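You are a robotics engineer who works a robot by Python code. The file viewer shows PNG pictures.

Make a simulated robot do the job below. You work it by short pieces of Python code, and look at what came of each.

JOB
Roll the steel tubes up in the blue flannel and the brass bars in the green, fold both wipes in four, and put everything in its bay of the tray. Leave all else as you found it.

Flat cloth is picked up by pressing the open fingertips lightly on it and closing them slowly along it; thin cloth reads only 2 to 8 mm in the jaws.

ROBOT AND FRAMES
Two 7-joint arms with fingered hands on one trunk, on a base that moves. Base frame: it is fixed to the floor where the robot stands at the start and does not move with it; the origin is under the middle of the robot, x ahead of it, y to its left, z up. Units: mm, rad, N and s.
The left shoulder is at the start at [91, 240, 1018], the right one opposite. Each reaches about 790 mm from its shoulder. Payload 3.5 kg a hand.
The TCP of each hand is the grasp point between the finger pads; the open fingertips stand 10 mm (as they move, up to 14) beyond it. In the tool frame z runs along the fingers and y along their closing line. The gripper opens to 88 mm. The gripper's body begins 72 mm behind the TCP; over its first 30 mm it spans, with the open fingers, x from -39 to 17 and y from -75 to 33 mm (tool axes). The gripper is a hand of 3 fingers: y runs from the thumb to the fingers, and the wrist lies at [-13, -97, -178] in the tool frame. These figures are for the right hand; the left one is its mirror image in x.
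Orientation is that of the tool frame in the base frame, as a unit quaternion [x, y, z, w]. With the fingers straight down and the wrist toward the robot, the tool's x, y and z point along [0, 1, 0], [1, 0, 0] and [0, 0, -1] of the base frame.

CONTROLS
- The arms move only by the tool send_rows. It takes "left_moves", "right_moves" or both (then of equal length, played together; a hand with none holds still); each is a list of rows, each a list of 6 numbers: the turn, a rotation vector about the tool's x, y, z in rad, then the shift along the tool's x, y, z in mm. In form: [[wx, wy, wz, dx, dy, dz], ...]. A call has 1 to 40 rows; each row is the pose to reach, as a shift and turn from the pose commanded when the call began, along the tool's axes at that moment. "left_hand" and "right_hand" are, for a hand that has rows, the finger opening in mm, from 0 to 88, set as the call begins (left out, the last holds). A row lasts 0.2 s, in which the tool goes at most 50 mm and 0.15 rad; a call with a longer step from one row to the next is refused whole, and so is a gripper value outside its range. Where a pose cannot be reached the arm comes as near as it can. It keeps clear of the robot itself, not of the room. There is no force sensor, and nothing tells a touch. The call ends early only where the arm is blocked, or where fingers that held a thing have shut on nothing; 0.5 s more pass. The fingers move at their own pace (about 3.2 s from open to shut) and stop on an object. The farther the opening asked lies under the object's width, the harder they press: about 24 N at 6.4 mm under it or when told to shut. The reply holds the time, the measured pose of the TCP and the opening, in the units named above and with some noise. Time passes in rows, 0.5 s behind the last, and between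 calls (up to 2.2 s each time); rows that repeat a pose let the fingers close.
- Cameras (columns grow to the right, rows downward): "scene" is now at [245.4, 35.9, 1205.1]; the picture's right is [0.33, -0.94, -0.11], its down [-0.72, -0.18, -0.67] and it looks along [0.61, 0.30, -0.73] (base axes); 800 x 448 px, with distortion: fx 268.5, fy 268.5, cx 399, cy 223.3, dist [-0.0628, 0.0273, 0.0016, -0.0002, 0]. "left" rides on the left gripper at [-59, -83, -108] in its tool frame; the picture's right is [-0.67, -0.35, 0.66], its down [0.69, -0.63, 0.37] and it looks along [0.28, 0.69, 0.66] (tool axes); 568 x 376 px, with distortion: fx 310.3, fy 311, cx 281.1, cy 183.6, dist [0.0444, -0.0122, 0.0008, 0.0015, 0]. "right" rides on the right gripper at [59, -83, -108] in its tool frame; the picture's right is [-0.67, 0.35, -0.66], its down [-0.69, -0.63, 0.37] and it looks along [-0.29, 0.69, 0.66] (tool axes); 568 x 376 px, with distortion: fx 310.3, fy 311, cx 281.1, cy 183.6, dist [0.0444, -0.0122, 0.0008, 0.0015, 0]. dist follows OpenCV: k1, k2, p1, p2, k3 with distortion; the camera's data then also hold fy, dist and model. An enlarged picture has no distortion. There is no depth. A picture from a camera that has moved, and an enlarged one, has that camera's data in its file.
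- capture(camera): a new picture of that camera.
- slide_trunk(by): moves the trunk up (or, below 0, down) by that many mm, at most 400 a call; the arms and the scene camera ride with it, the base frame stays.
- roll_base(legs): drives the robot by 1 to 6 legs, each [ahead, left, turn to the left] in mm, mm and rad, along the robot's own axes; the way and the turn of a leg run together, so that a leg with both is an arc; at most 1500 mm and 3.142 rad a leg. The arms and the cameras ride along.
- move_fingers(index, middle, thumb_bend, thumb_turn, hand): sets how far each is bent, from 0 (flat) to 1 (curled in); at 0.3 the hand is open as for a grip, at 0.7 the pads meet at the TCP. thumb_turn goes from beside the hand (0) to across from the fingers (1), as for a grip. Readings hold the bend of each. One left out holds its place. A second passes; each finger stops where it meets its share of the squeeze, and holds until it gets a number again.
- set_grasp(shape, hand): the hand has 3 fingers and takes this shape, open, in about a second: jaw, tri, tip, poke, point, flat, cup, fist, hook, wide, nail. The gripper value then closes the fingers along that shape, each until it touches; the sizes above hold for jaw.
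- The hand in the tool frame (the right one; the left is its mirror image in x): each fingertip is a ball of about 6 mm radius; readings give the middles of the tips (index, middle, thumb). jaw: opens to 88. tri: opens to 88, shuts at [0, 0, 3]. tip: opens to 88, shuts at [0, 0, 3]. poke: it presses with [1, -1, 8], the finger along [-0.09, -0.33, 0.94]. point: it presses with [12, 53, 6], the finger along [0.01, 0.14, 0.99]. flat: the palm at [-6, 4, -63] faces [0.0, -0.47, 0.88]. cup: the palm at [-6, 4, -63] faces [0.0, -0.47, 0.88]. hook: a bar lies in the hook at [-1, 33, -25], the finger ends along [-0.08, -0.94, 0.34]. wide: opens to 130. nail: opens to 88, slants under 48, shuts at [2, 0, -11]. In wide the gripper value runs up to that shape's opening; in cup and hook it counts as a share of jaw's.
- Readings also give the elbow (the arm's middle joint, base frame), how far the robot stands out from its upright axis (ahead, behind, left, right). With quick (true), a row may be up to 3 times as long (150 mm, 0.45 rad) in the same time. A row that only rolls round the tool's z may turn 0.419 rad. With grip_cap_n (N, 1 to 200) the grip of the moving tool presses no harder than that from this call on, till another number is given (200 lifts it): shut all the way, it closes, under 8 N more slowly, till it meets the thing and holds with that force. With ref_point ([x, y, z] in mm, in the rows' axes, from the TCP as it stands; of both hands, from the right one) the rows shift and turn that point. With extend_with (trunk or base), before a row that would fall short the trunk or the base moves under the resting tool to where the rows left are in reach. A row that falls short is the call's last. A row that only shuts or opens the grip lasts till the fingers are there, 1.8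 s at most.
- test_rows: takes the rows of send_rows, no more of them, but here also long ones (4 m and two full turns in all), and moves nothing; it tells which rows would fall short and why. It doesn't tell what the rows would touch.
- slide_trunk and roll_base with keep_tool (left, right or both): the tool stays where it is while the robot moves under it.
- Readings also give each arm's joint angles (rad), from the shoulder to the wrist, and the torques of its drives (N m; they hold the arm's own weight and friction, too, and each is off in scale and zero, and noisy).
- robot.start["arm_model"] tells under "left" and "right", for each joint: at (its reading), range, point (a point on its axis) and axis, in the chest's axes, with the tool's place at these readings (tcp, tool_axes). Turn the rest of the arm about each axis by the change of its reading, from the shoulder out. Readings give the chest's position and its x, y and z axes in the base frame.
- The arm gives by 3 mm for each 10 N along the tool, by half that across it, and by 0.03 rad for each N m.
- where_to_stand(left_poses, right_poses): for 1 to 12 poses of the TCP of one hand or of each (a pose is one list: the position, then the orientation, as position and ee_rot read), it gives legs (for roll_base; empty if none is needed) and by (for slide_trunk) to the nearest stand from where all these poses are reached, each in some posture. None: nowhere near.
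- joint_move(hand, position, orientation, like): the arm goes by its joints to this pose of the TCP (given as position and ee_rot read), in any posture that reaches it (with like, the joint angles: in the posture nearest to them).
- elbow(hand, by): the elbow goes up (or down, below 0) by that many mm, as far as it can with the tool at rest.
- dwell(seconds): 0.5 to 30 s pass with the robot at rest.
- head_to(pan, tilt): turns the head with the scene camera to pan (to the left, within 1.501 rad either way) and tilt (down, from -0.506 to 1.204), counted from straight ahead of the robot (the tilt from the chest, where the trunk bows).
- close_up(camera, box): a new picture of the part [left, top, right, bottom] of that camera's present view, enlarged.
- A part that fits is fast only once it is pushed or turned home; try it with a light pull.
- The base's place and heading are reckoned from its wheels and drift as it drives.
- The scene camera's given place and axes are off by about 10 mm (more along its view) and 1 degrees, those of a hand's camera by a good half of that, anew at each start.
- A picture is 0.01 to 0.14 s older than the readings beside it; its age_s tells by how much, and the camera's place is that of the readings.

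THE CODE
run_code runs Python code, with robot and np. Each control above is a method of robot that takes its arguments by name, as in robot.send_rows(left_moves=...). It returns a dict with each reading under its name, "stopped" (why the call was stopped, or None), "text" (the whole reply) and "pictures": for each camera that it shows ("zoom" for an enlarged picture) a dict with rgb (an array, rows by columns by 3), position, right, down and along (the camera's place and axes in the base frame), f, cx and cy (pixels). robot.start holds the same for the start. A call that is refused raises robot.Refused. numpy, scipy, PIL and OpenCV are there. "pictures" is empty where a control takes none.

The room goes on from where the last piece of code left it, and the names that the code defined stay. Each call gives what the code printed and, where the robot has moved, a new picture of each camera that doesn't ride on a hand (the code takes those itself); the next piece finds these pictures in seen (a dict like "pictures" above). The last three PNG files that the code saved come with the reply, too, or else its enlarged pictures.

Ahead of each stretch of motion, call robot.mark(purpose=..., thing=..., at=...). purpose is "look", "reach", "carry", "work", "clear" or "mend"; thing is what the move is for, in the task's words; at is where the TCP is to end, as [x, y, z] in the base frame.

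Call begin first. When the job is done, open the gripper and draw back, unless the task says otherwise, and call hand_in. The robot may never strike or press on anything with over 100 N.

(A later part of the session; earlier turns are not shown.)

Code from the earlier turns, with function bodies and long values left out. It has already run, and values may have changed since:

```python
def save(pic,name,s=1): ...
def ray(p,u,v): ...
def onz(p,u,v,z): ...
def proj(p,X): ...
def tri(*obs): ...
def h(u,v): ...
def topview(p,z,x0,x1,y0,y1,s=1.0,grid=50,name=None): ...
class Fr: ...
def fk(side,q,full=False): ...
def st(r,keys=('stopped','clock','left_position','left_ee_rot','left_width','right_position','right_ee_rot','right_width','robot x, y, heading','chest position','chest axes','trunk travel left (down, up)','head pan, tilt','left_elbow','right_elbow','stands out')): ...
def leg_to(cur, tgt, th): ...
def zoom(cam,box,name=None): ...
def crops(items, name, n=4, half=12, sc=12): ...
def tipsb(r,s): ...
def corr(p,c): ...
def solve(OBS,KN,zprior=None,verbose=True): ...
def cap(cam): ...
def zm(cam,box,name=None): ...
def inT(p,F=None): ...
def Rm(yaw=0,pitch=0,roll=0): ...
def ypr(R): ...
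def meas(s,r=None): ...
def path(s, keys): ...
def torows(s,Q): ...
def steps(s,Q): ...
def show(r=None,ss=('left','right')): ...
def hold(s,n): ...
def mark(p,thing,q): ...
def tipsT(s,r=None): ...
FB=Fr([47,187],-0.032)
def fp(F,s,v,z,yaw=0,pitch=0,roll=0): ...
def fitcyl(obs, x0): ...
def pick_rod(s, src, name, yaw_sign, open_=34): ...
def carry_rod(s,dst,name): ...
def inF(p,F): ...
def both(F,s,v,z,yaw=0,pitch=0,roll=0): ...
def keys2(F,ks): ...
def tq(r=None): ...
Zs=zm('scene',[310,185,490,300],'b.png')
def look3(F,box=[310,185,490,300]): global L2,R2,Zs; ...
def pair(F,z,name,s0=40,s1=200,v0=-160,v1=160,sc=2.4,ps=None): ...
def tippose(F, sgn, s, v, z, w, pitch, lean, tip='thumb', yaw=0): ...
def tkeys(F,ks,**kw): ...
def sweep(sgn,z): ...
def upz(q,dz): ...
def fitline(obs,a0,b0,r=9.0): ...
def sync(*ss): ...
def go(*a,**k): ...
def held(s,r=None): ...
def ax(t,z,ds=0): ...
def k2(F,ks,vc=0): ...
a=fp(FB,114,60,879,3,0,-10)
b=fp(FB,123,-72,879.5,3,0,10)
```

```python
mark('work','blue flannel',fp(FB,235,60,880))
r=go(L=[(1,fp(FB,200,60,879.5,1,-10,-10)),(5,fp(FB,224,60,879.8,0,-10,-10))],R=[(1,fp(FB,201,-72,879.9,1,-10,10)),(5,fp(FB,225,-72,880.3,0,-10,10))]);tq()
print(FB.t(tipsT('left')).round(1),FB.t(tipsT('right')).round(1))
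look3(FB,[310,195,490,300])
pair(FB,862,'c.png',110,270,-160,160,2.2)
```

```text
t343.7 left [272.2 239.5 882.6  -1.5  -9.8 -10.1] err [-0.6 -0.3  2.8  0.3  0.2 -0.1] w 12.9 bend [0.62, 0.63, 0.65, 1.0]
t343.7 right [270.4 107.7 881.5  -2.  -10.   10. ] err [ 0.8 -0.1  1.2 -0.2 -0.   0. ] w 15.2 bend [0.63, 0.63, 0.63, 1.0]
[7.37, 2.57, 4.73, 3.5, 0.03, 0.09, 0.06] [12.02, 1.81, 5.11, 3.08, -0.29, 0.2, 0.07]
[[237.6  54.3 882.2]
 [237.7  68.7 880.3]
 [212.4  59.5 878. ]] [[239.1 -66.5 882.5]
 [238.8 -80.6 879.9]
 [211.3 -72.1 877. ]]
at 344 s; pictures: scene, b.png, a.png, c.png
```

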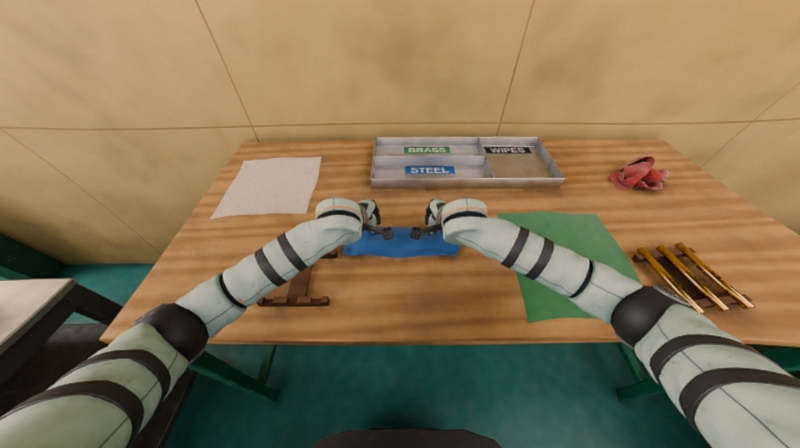

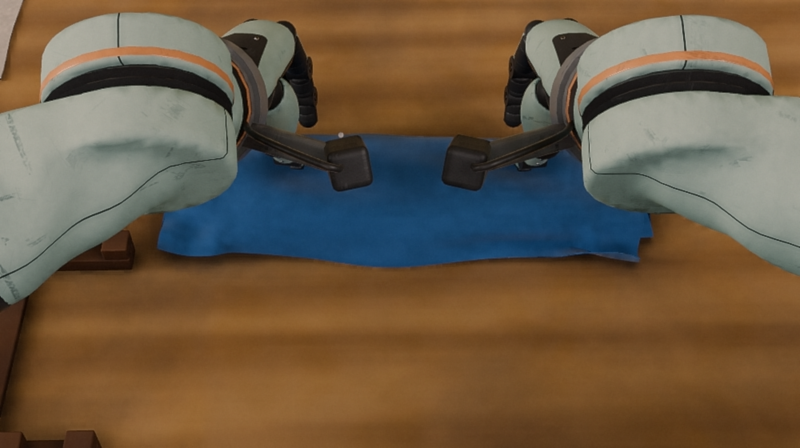

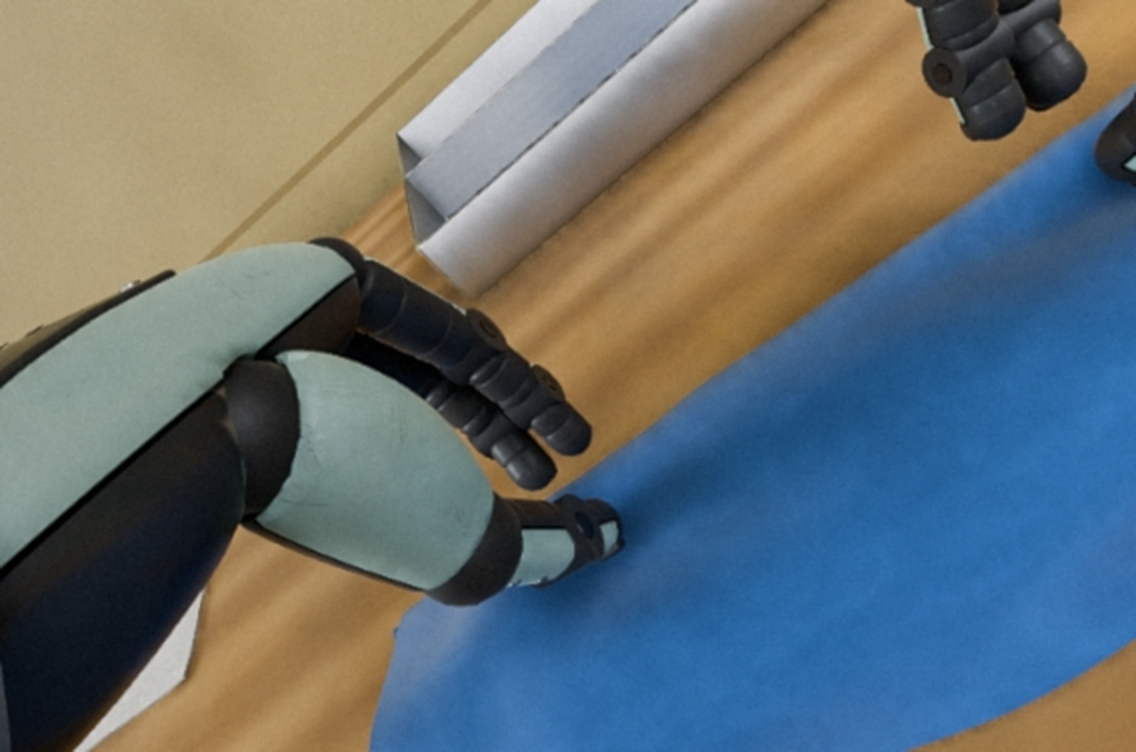

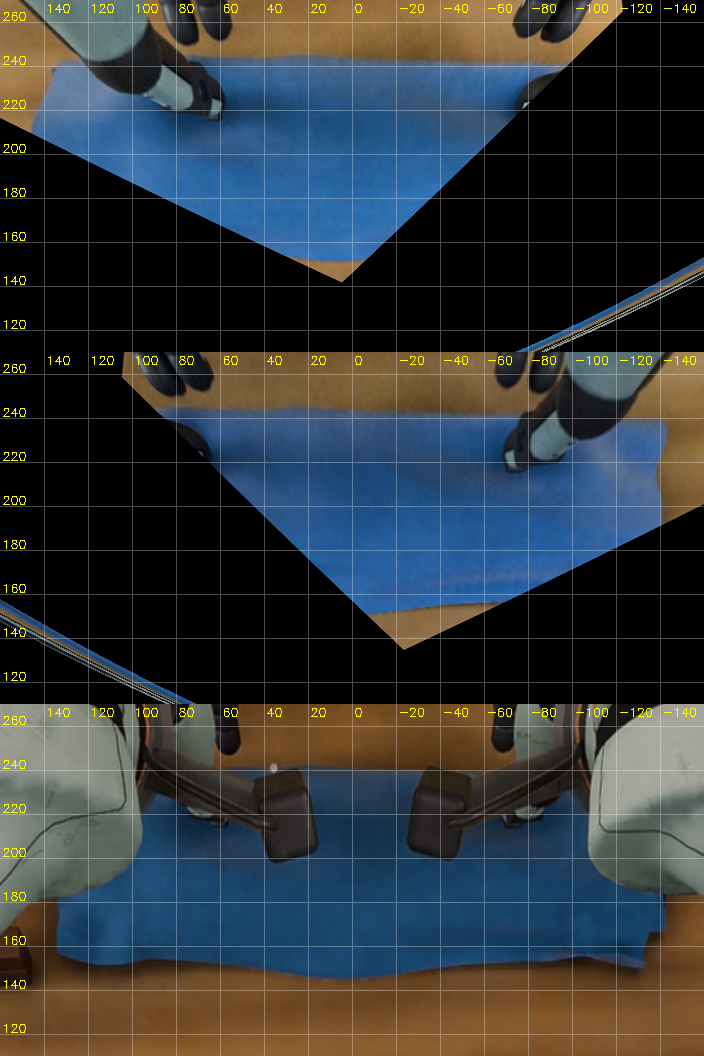

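```python
r=go(L=[(6,fp(FB,254,60,879.8,0,-10,-10))],R=[(6,fp(FB,256,-72,879.6,0,-10,10))]);tq()
print(FB.t(tipsT('left')).round(1),FB.t(tipsT('right')).round(1))
look3(FB,[310,185,490,290])
pair(FB,862,'c.png',130,290,-160,160,2.2)
```

```text
t345.5 left [302.  238.9 883.   -1.7  -9.7 -10. ] err [-0.8  0.   3.2  0.1  0.3 -0. ] w 15.5 bend [0.62, 0.63, 0.63, 1.0]
t345.5 right [300.9 106.6 880.1  -2.   -9.9  10. ] err [ 0.4 -0.2  0.5 -0.2  0.1  0. ] w 14.1 bend [0.63, 0.63, 0.64, 1.0]
[7.6, 2.71, 4.91, 3.9, -0.01, 0.08, 0.12] [12.28, 2.74, 5.08, 3.31, -0.17, 0.09, 0.12]
[[267.4  54.6 882.6]
 [267.6  69.  880.7]
 [240.2  59.6 878.8]] [[269.6 -66.6 881. ]
 [269.3 -80.7 878.5]
 [243.4 -72.1 874.9]]
at 346 s; pictures: scene, b.png, a.png, c.png
```

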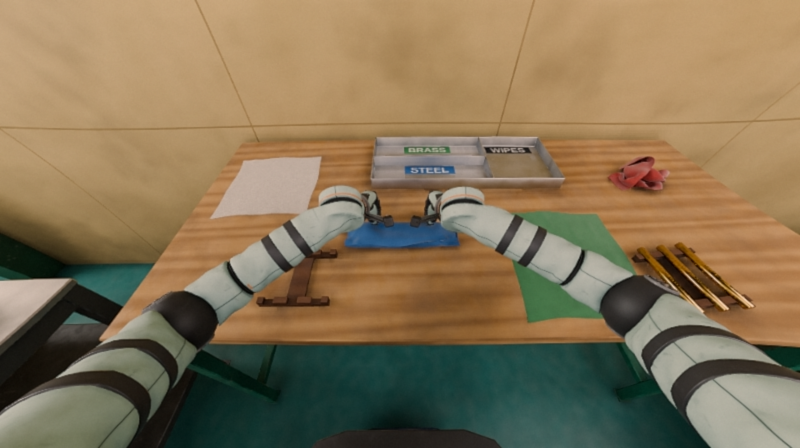

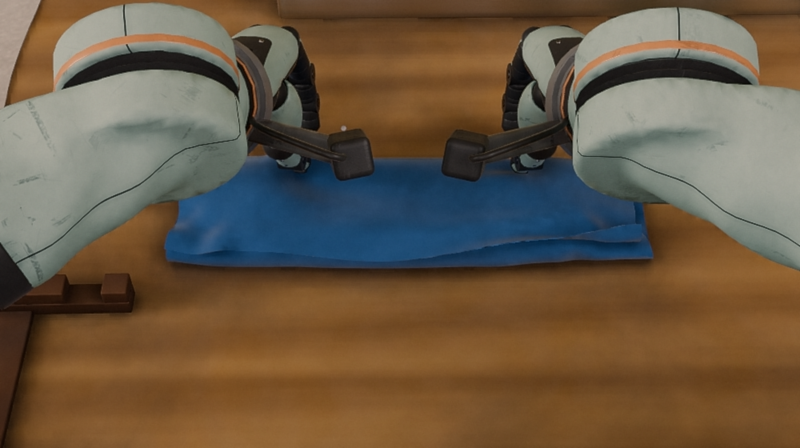

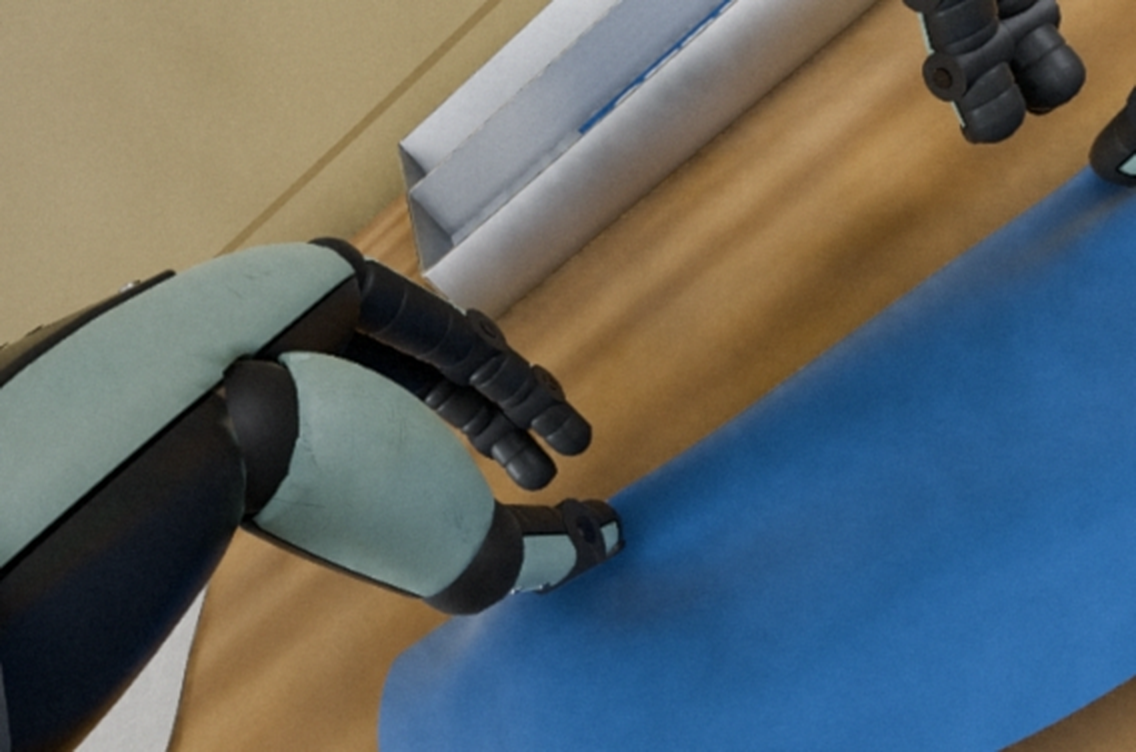

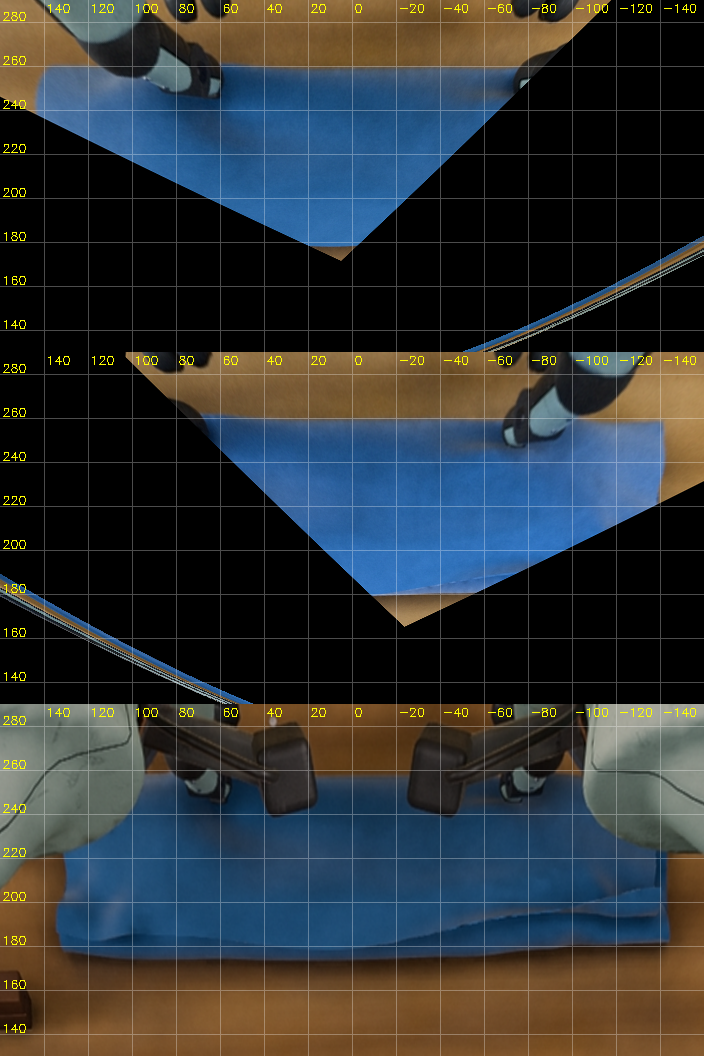

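```python
mark('mend','blue flannel',fp(FB,150,60,879))
r=go(L=[(9,fp(FB,196,60,879.0,0,-10,-10)),(8,fp(FB,150,60,879.2,0,-3,-10))],R=[(9,fp(FB,197,-72,879.2,0,-10,10)),(8,fp(FB,150,-72,879.6,0,-3,10))]);tq()
print(FB.t(tipsT('left')).round(1),FB.t(tipsT('right')).round(1))
look3(FB,[310,200,490,305])
pair(FB,862,'c.png',60,240,-160,160,2.2)
```

```text
t349.5 left [198.  241.2 881.7  -1.9  -2.9 -10. ] err [-0.8 -1.   2.5 -0.   0.1 -0. ] w 14.4 bend [0.62, 0.63, 0.63, 1.0]
t349.5 right [195.2 109.9 881.1  -2.1  -3.   10. ] err [ 0.5 -0.3  1.5 -0.3  0.  -0. ] w 15.5 bend [0.63, 0.63, 0.63, 1.0]
[6.1, 2.48, 4.57, 3.89, 0.07, 0.02, 0.07] [9.83, 1.93, 4.1, 2.62, 0.15, -0.07, 0.01]
[[163.2  53.5 879.6]
 [163.2  67.9 877.7]
 [134.6  58.4 878.3]] [[163.8 -66.8 880.4]
 [163.2 -80.8 877.9]
 [135.5 -71.3 877.7]]
at 350 s; pictures: scene, b.png, a.png, c.png
```

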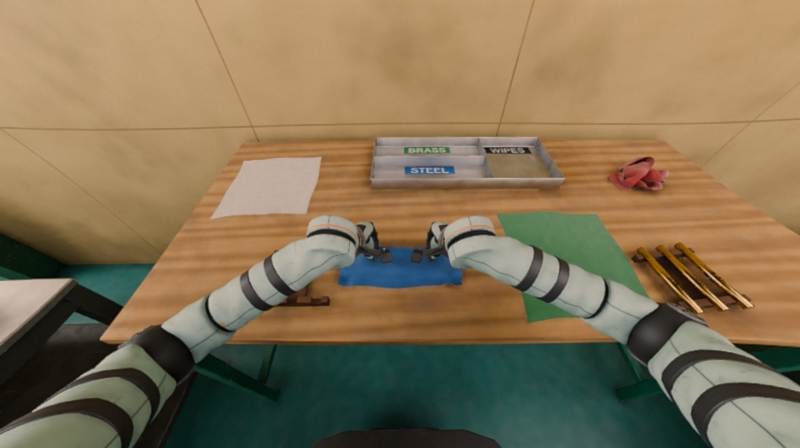

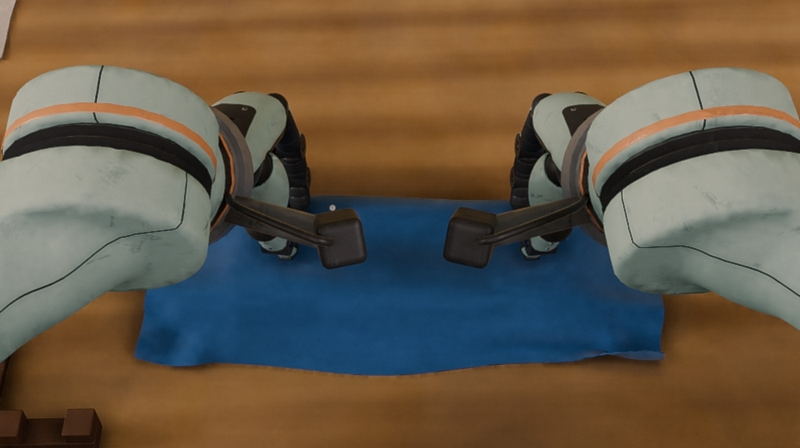

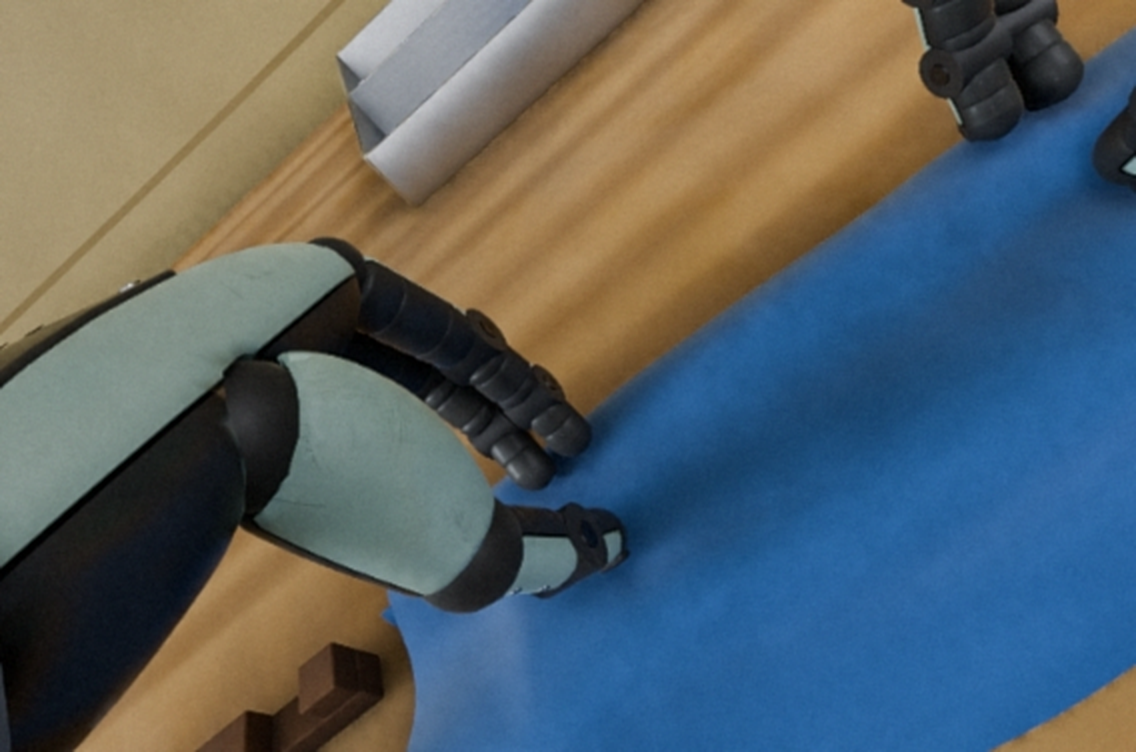

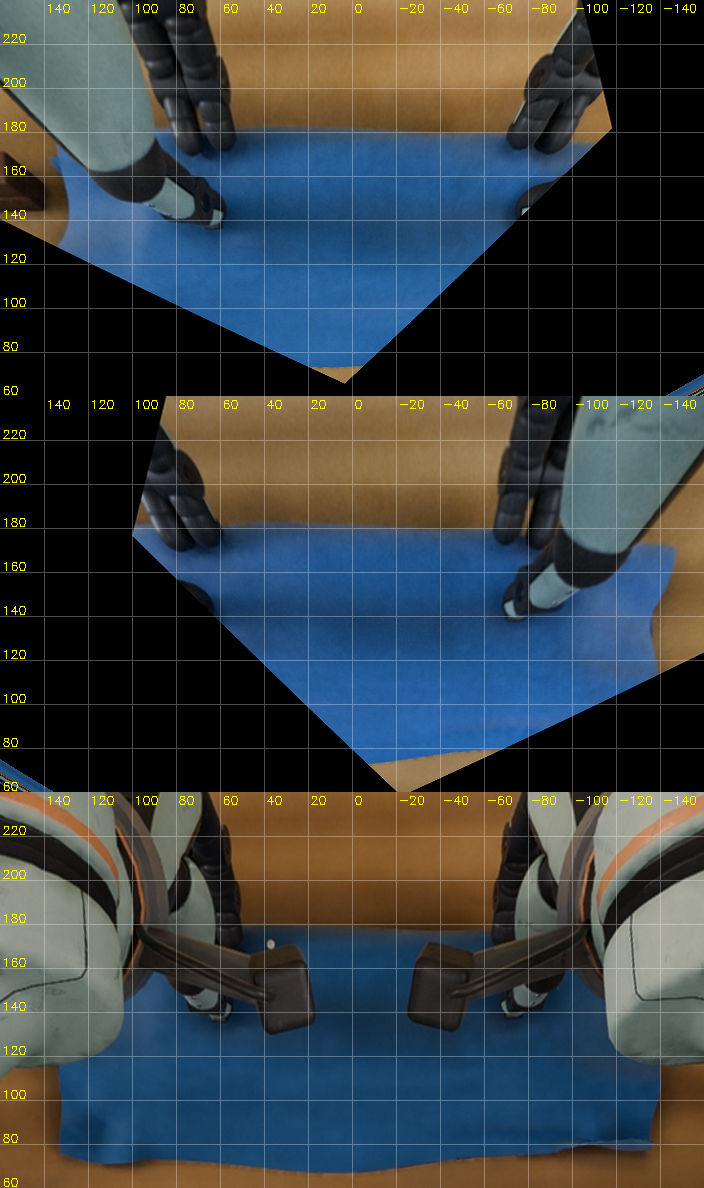

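```python
mark('mend','blue flannel',fp(FB,110,60,880))
r=go(L=[(3,fp(FB,140,60,880.2,0,3,-10)),(6,fp(FB,110,60,880.4,0,5,-10))],R=[(3,fp(FB,140,-72,880.6,0,3,10)),(6,fp(FB,110,-72,880.8,0,5,10))]);tq()
print(FB.t(tipsT('left')).round(1),FB.t(tipsT('right')).round(1))
look3(FB,[310,215,490,320])
pair(FB,862,'c.png',20,200,-160,160,2.2)
```

```text
t352.0 left [158.6 242.9 882.   -1.9   4.8  -9.8] err [-0.2 -0.5  1.6 -0.  -0.2  0.2] w 14.4 bend [0.62, 0.63, 0.63, 1.0]
t352.0 right [155.8 111.6 880.8  -2.    4.6   9.9] err [ 1.1  0.1 -0.  -0.2 -0.4 -0.1] w 14.8 bend [0.63, 0.63, 0.63, 1.0]
[7.1, 2.44, 5.55, 4.29, 0.06, 0.12, 0.08] [10.22, 2.14, 4.74, 3.33, -0.03, -0.02, 0.11]
[[123.4  54.  878. ]
 [122.6  68.1 876.6]
 [ 94.9  59.8 880. ]] [[124.2 -66.3 878.4]
 [123.2 -80.4 876. ]
 [ 96.6 -71.1 878.4]]
at 352 s; pictures: scene, b.png, a.png, c.png
```

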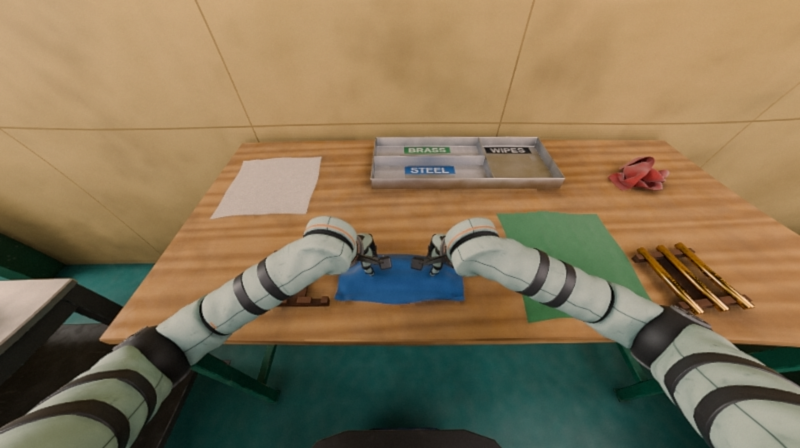

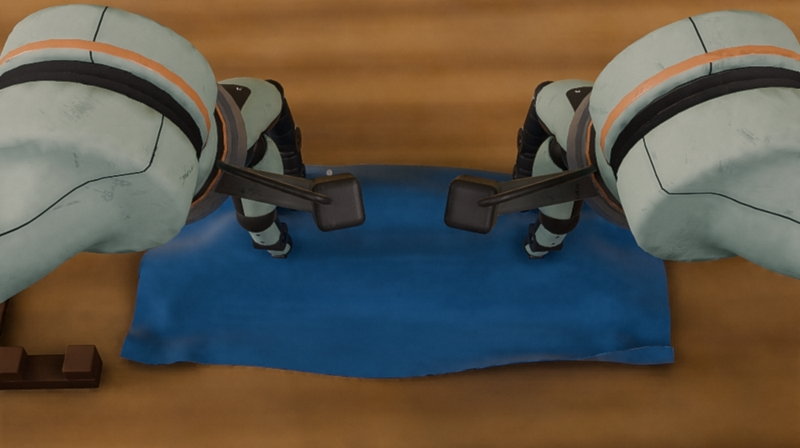

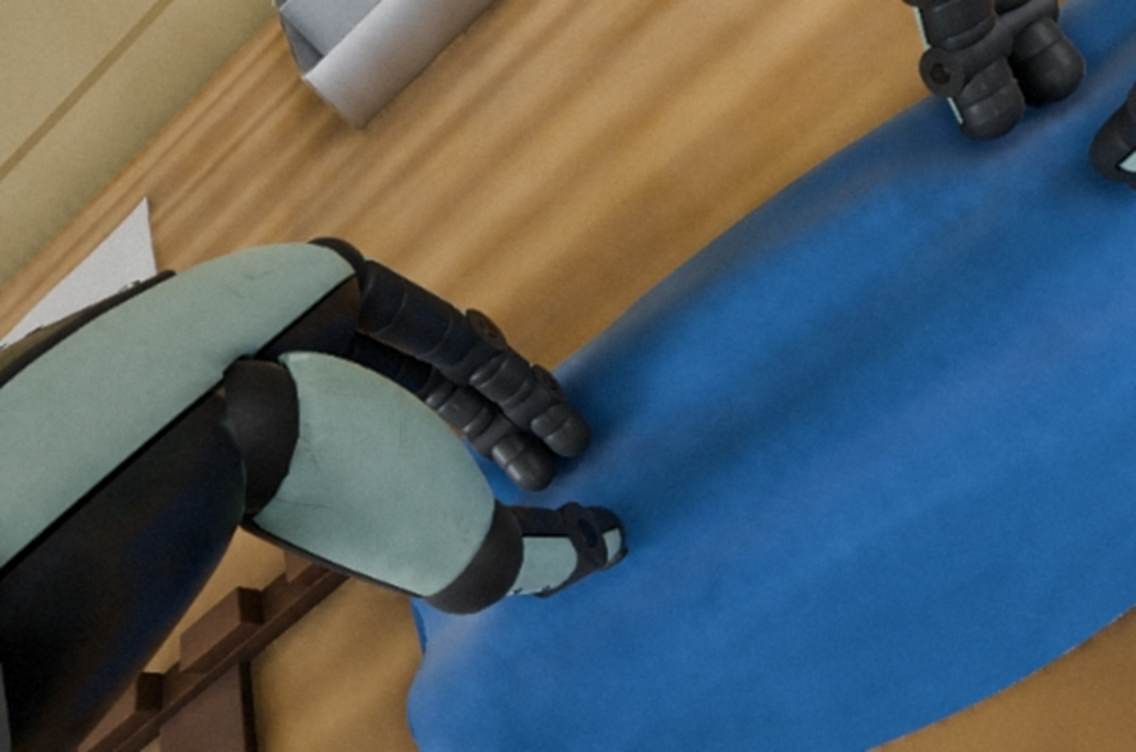

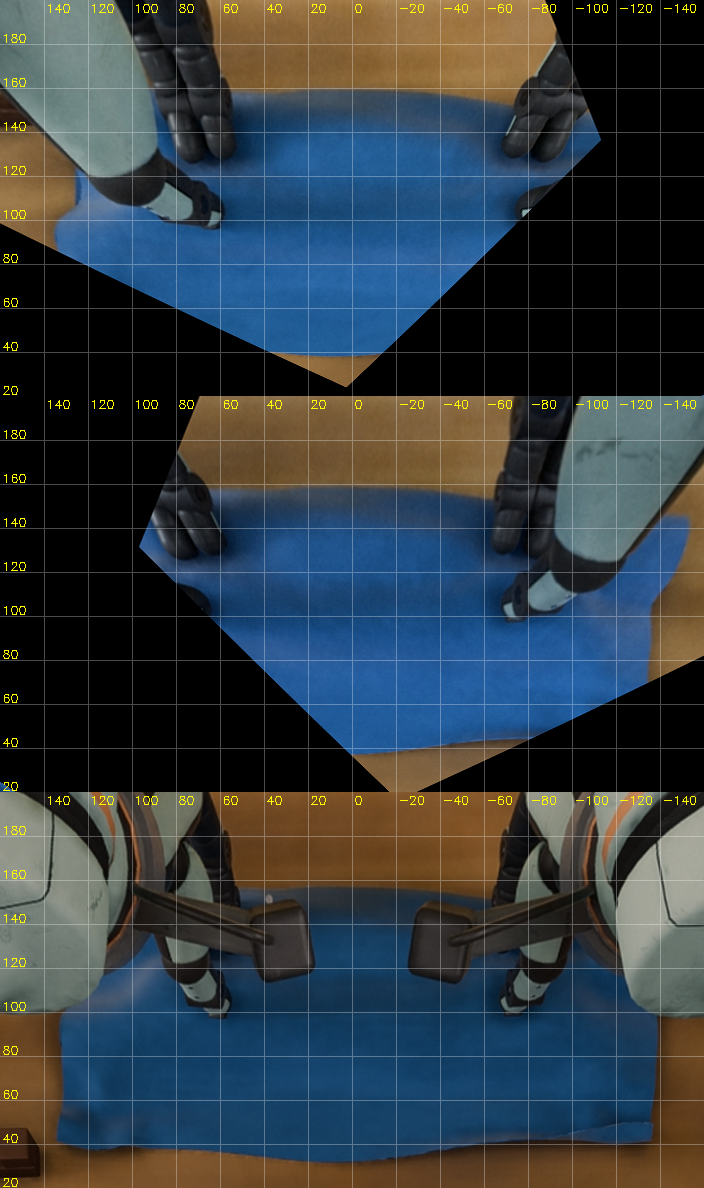

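```python
a=fp(FB,48,102,857.4);b=fp(FB,51,-112,857.6)
mark('mend','blue flannel',a)
go(L=[(2,fp(FB,106,63,890,0,4,-9)),(5,upz(a,20)),(4,a)],R=[(2,fp(FB,106,-75,890,0,4,9)),(5,upz(b,20)),(4,b)],lh=21,rh=21);tq()
r=go(L=[(4,fp(FB,53,102,857.6)),(3,fp(FB,53,102,857.8))],R=[(4,fp(FB,56,-112,857.8)),(3,fp(FB,56,-112,858.0))],lh=0,rh=0,grip_cap_n=16)
print(held('left'),held('right'));tq()
r=go(L=[(2,fp(FB,54,102,874)),(3,fp(FB,75,103,915))],R=[(2,fp(FB,57,-112,874)),(3,fp(FB,77,-113,913))])
print(held('left'),held('right'))
look3(FB,[310,215,490,320])
```

```text
t354.6 left [ 97.1 286.2 860.6  -1.8  -0.1   0.1] err [-1.1 -1.2  3.2  0.1 -0.1  0.1] w 20.4 bend [0.6, 0.6, 0.61, 1.0]
t354.6 right [ 94.8  73.6 860.2  -1.9  -0.4   0.2] err [ 0.4  0.2  2.6 -0.1 -0.4  0.2] w 20.7 bend [0.6, 0.6, 0.61, 1.0]
[4.64, 2.78, 3.43, 3.45, 0.26, 0.15, 0.03] [6.49, 2.54, 2.68, 1.7, 0.55, 0.12, 0.02]
t357.7 left [102.1 286.6 861.   -1.8   0.1   0.1] err [-1.2 -0.7  3.2  0.1  0.1  0.1] w 0.0 bend [0.7, 0.71, 0.32, 1.0]
t357.7 right [ 99.9  74.1 860.6  -1.9  -0.3   0.1] err [ 0.5  0.9  2.6 -0.1 -0.3  0.1] w 0.0 bend [0.71, 0.72, 0.32, 1.0]
6.4 4.5
[4.6, 2.14, 4.31, 4.11, 0.07, 0.06, 0.13] [6.73, 2.4, 2.8, 2.03, 0.39, -0.01, 0.04]
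t359.5 left [124.4 286.3 916.3  -1.8   0.1   0.1] err [-0.9 -1.3  1.3  0.1  0.1  0.1] w 0.0 bend [0.7, 0.71, 0.32, 1.0]
t359.5 right [120.7  72.3 913.9  -1.9  -0.3   0.1] err [ 0.3  0.7  0.9 -0.1 -0.3  0.1] w 0.0 bend [0.71, 0.72, 0.32, 1.0]
6.4 4.5
at 360 s; pictures: scene, b.png, a.png, c.png
```

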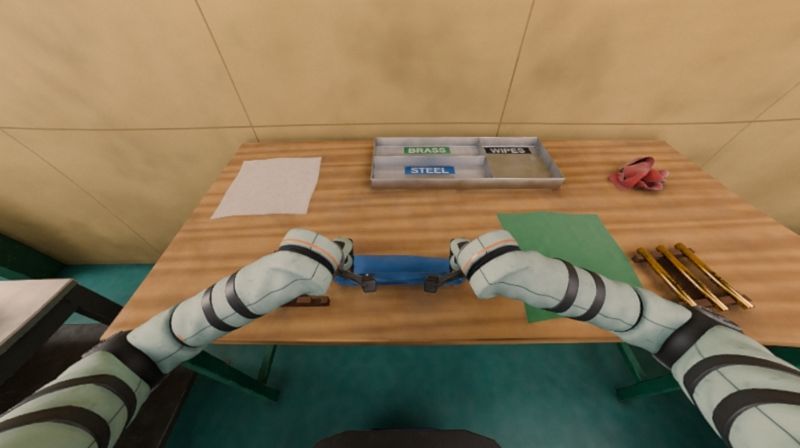

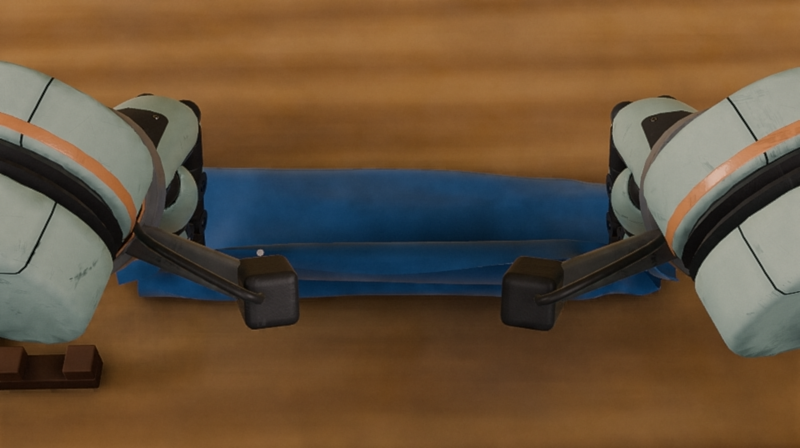

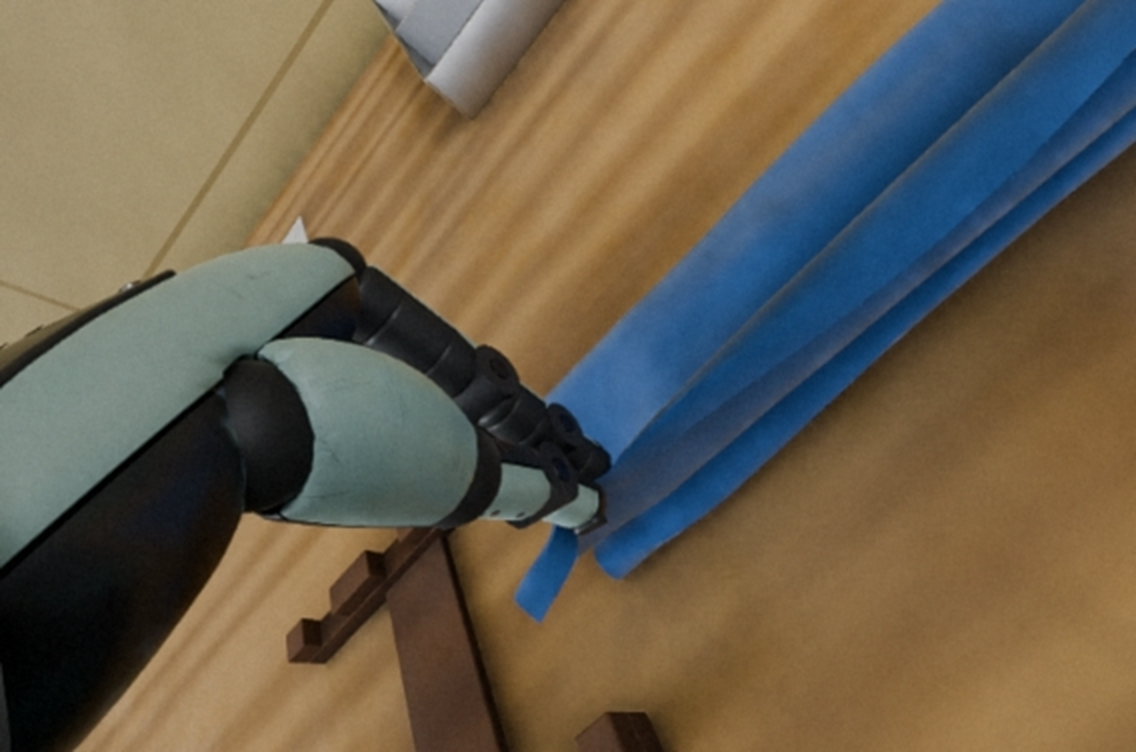

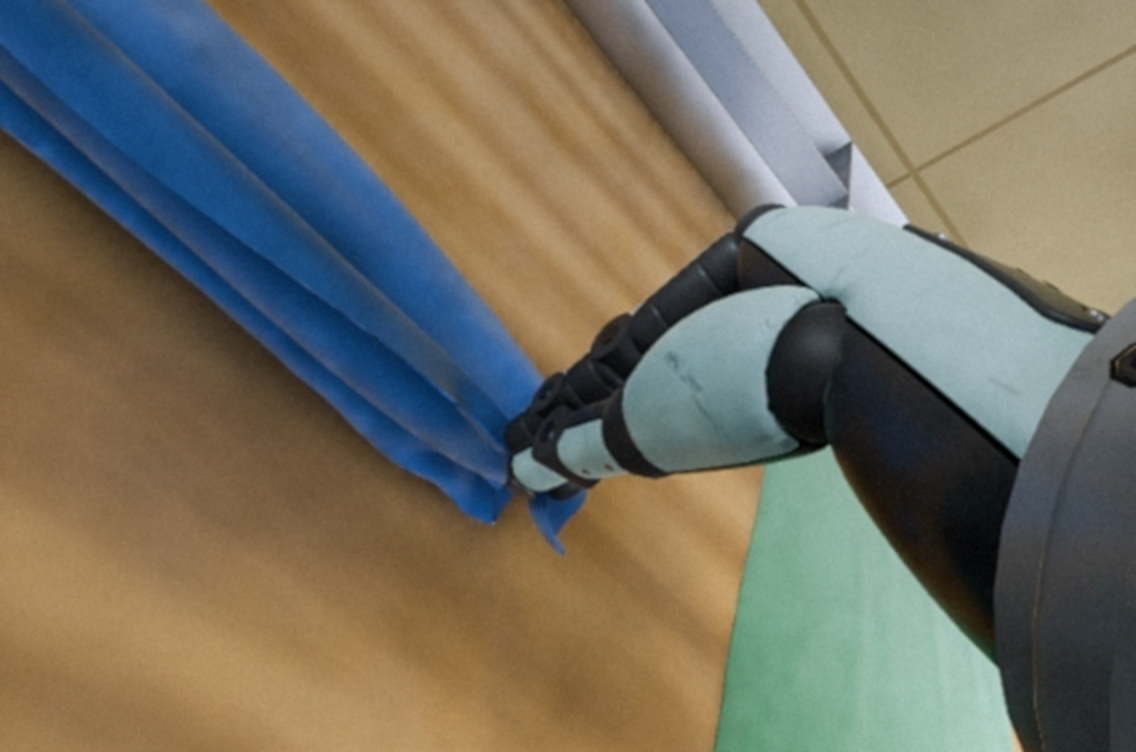

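```python
r=go(L=[(3,fp(FB,130,103,950)),(3,fp(FB,200,103,945)),(3,fp(FB,245,103,905))],R=[(3,fp(FB,130,-113,948)),(3,fp(FB,200,-113,943)),(3,fp(FB,243,-113,905))])
print(held('left'),held('right'));tq()
look3(FB,[310,205,490,310])
topview(inF(Zs,FB),866,40,220,-160,160,3,20,'c.png');
```

```text
t362.5 left [294.5 281.1 906.4  -1.8   0.2   0.1] err [-0.7 -1.   1.4  0.1  0.2  0.1] w 0.0 bend [0.7, 0.71, 0.32, 1.0]
t362.5 right [287.   66.8 905.7  -1.9   0.    0. ] err [ 0.8  0.5  0.7 -0.1  0.   0. ] w 0.0 bend [0.71, 0.71, 0.32, 1.0]
6.2 4.5
[9.05, 3.9, 6.06, 4.28, -0.25, -0.01, 0.1] [12.85, 3.55, 5.2, 2.83, -0.36, -0.02, 0.08]
at 362 s; pictures: scene, b.png, a.png, c.png
```

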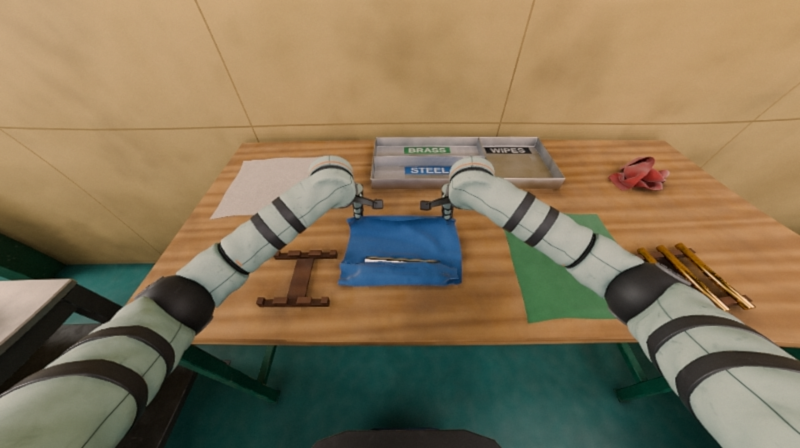

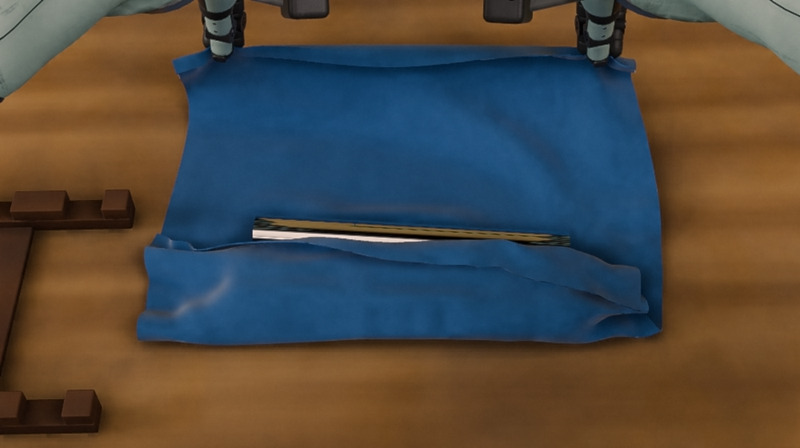

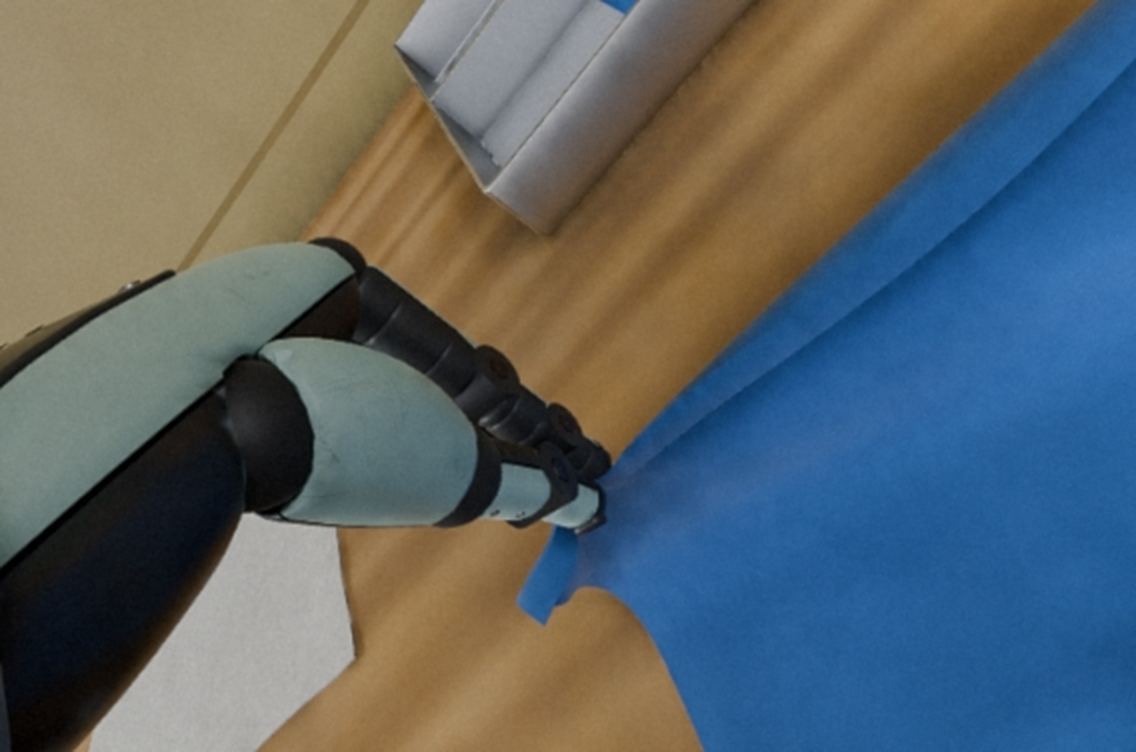

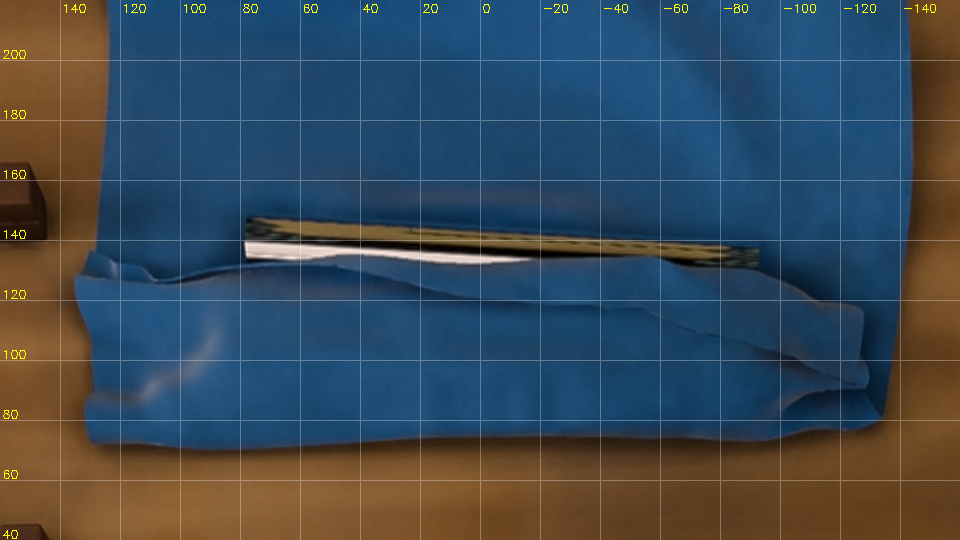

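```python
r=go(L=[(3,fp(FB,205,104,950)),(3,fp(FB,150,104,968)),(5,fp(FB,133,104,981))],R=[(3,fp(FB,203,-114,950)),(3,fp(FB,150,-114,968)),(5,fp(FB,133,-114,981))])
print(held('left'),held('right'));tq()
look3(FB,[310,205,490,310])
topview(inF(Zs,FB),866,40,220,-160,160,3,20,'c.png');
```

```text
t365.1 left [182.7 285.7 982.   -1.8   0.2   0. ] err [-0.5 -1.   1.   0.1  0.2  0. ] w 0.0 bend [0.69, 0.71, 0.32, 1.0]
t365.1 right [176.8  69.2 981.4  -1.9  -0.1   0.1] err [ 0.5  0.4  0.4 -0.1 -0.1  0.1] w 0.0 bend [0.71, 0.71, 0.32, 1.0]
6.2 4.5
[7.91, 3.77, 6.68, 2.54, -0.33, -0.55, 0.0] [11.52, 3.45, 5.1, 1.27, -0.5, -0.62, -0.01]
at 365 s; pictures: scene, b.png, a.png, c.png
```

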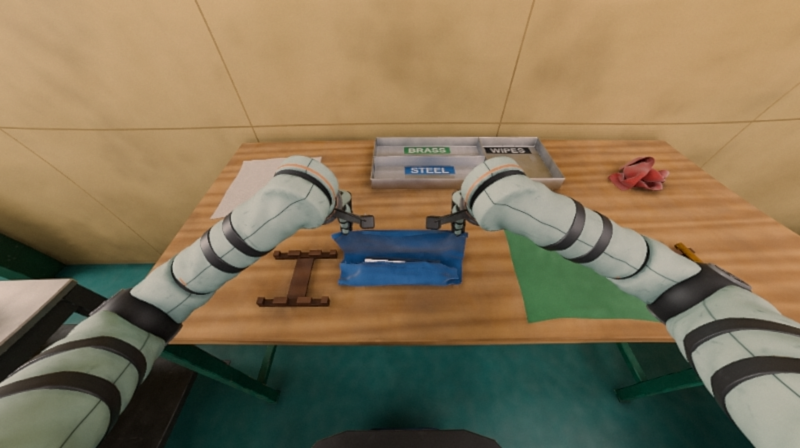

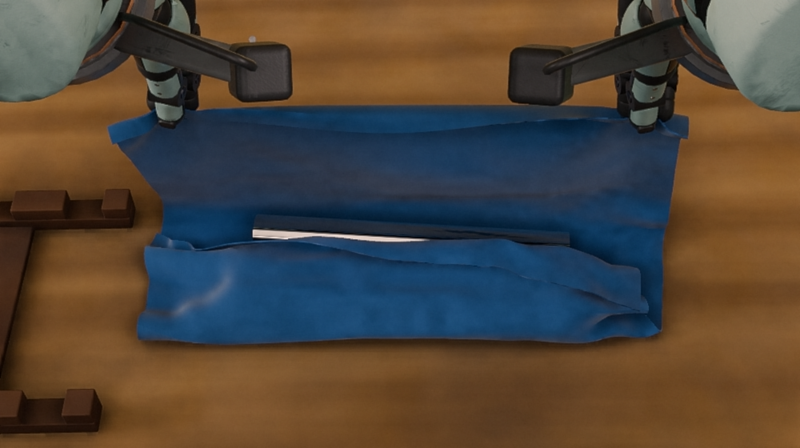

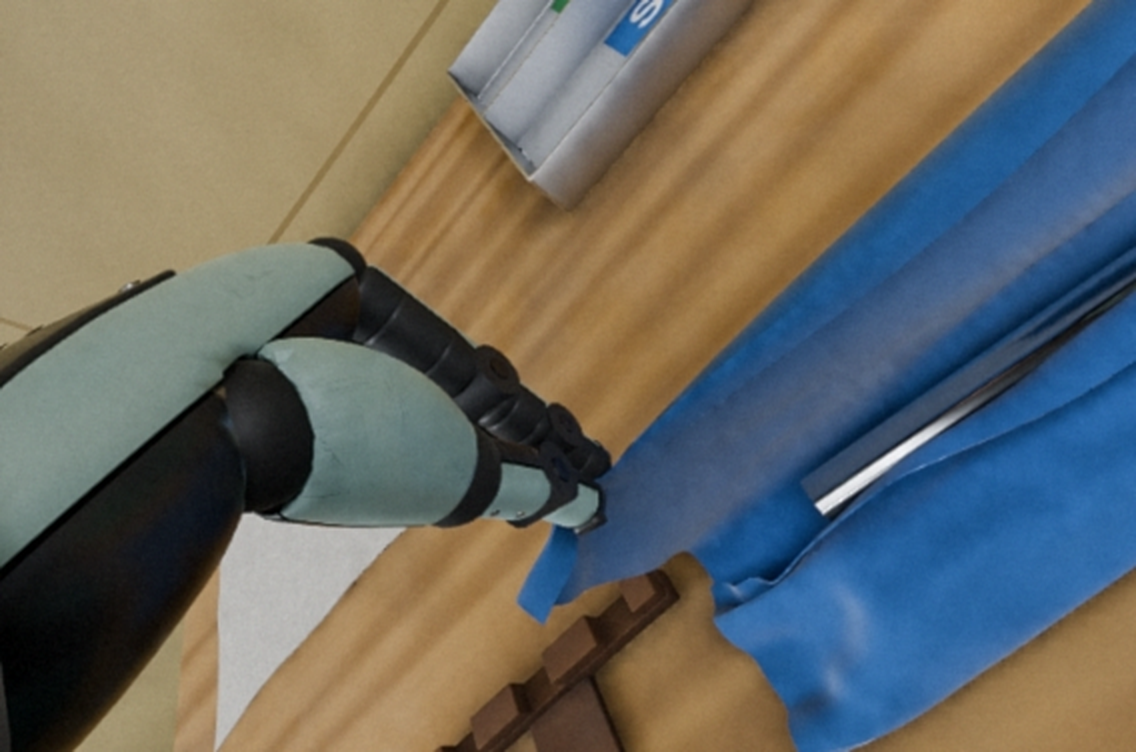

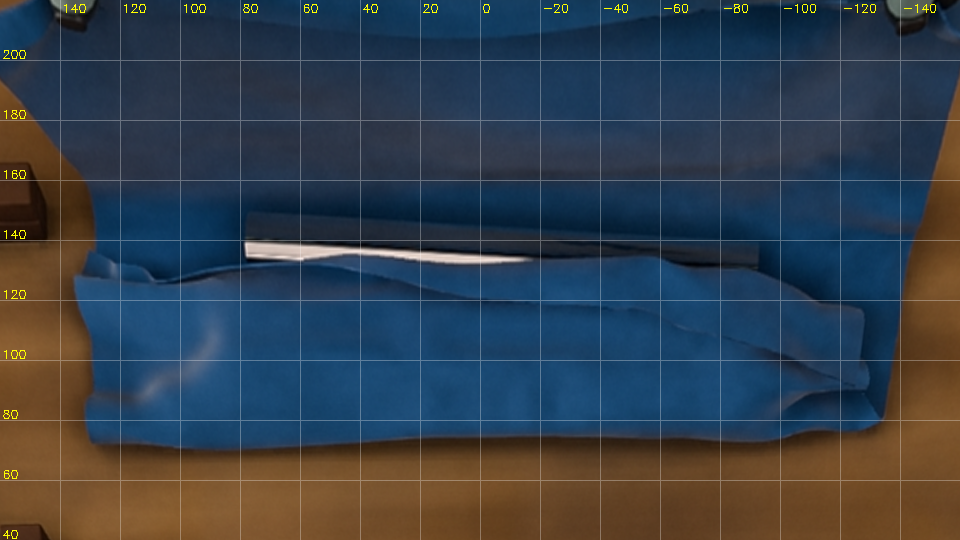

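```python
r=go(L=[(6,fp(FB,128,104,1004))],R=[(6,fp(FB,128,-114,1004))])
print(held('left'),held('right'));tq()
look3(FB,[310,205,490,310])
topview(inF(Zs,FB),866,40,220,-160,160,3,20,'c.png');
```

```text
t366.9 left [ 177.8  285.4 1005.3   -1.8    0.1    0.1] err [-0.4 -1.5  1.3  0.1  0.1  0.1] w 0.0 bend [0.69, 0.71, 0.32, 1.0]
t366.9 right [ 171.9   69.5 1003.7   -1.9   -0.2   -0. ] err [ 0.6  0.6 -0.3 -0.1 -0.2 -0. ] w 0.0 bend [0.71, 0.71, 0.32, 1.0]
6.2 4.5
[7.63, 4.22, 7.11, 2.83, -0.27, -0.4, 0.0] [11.92, 3.7, 5.81, 0.92, -0.32, -0.45, -0.06]
at 369 s; pictures: scene, b.png, a.png, c.png
```

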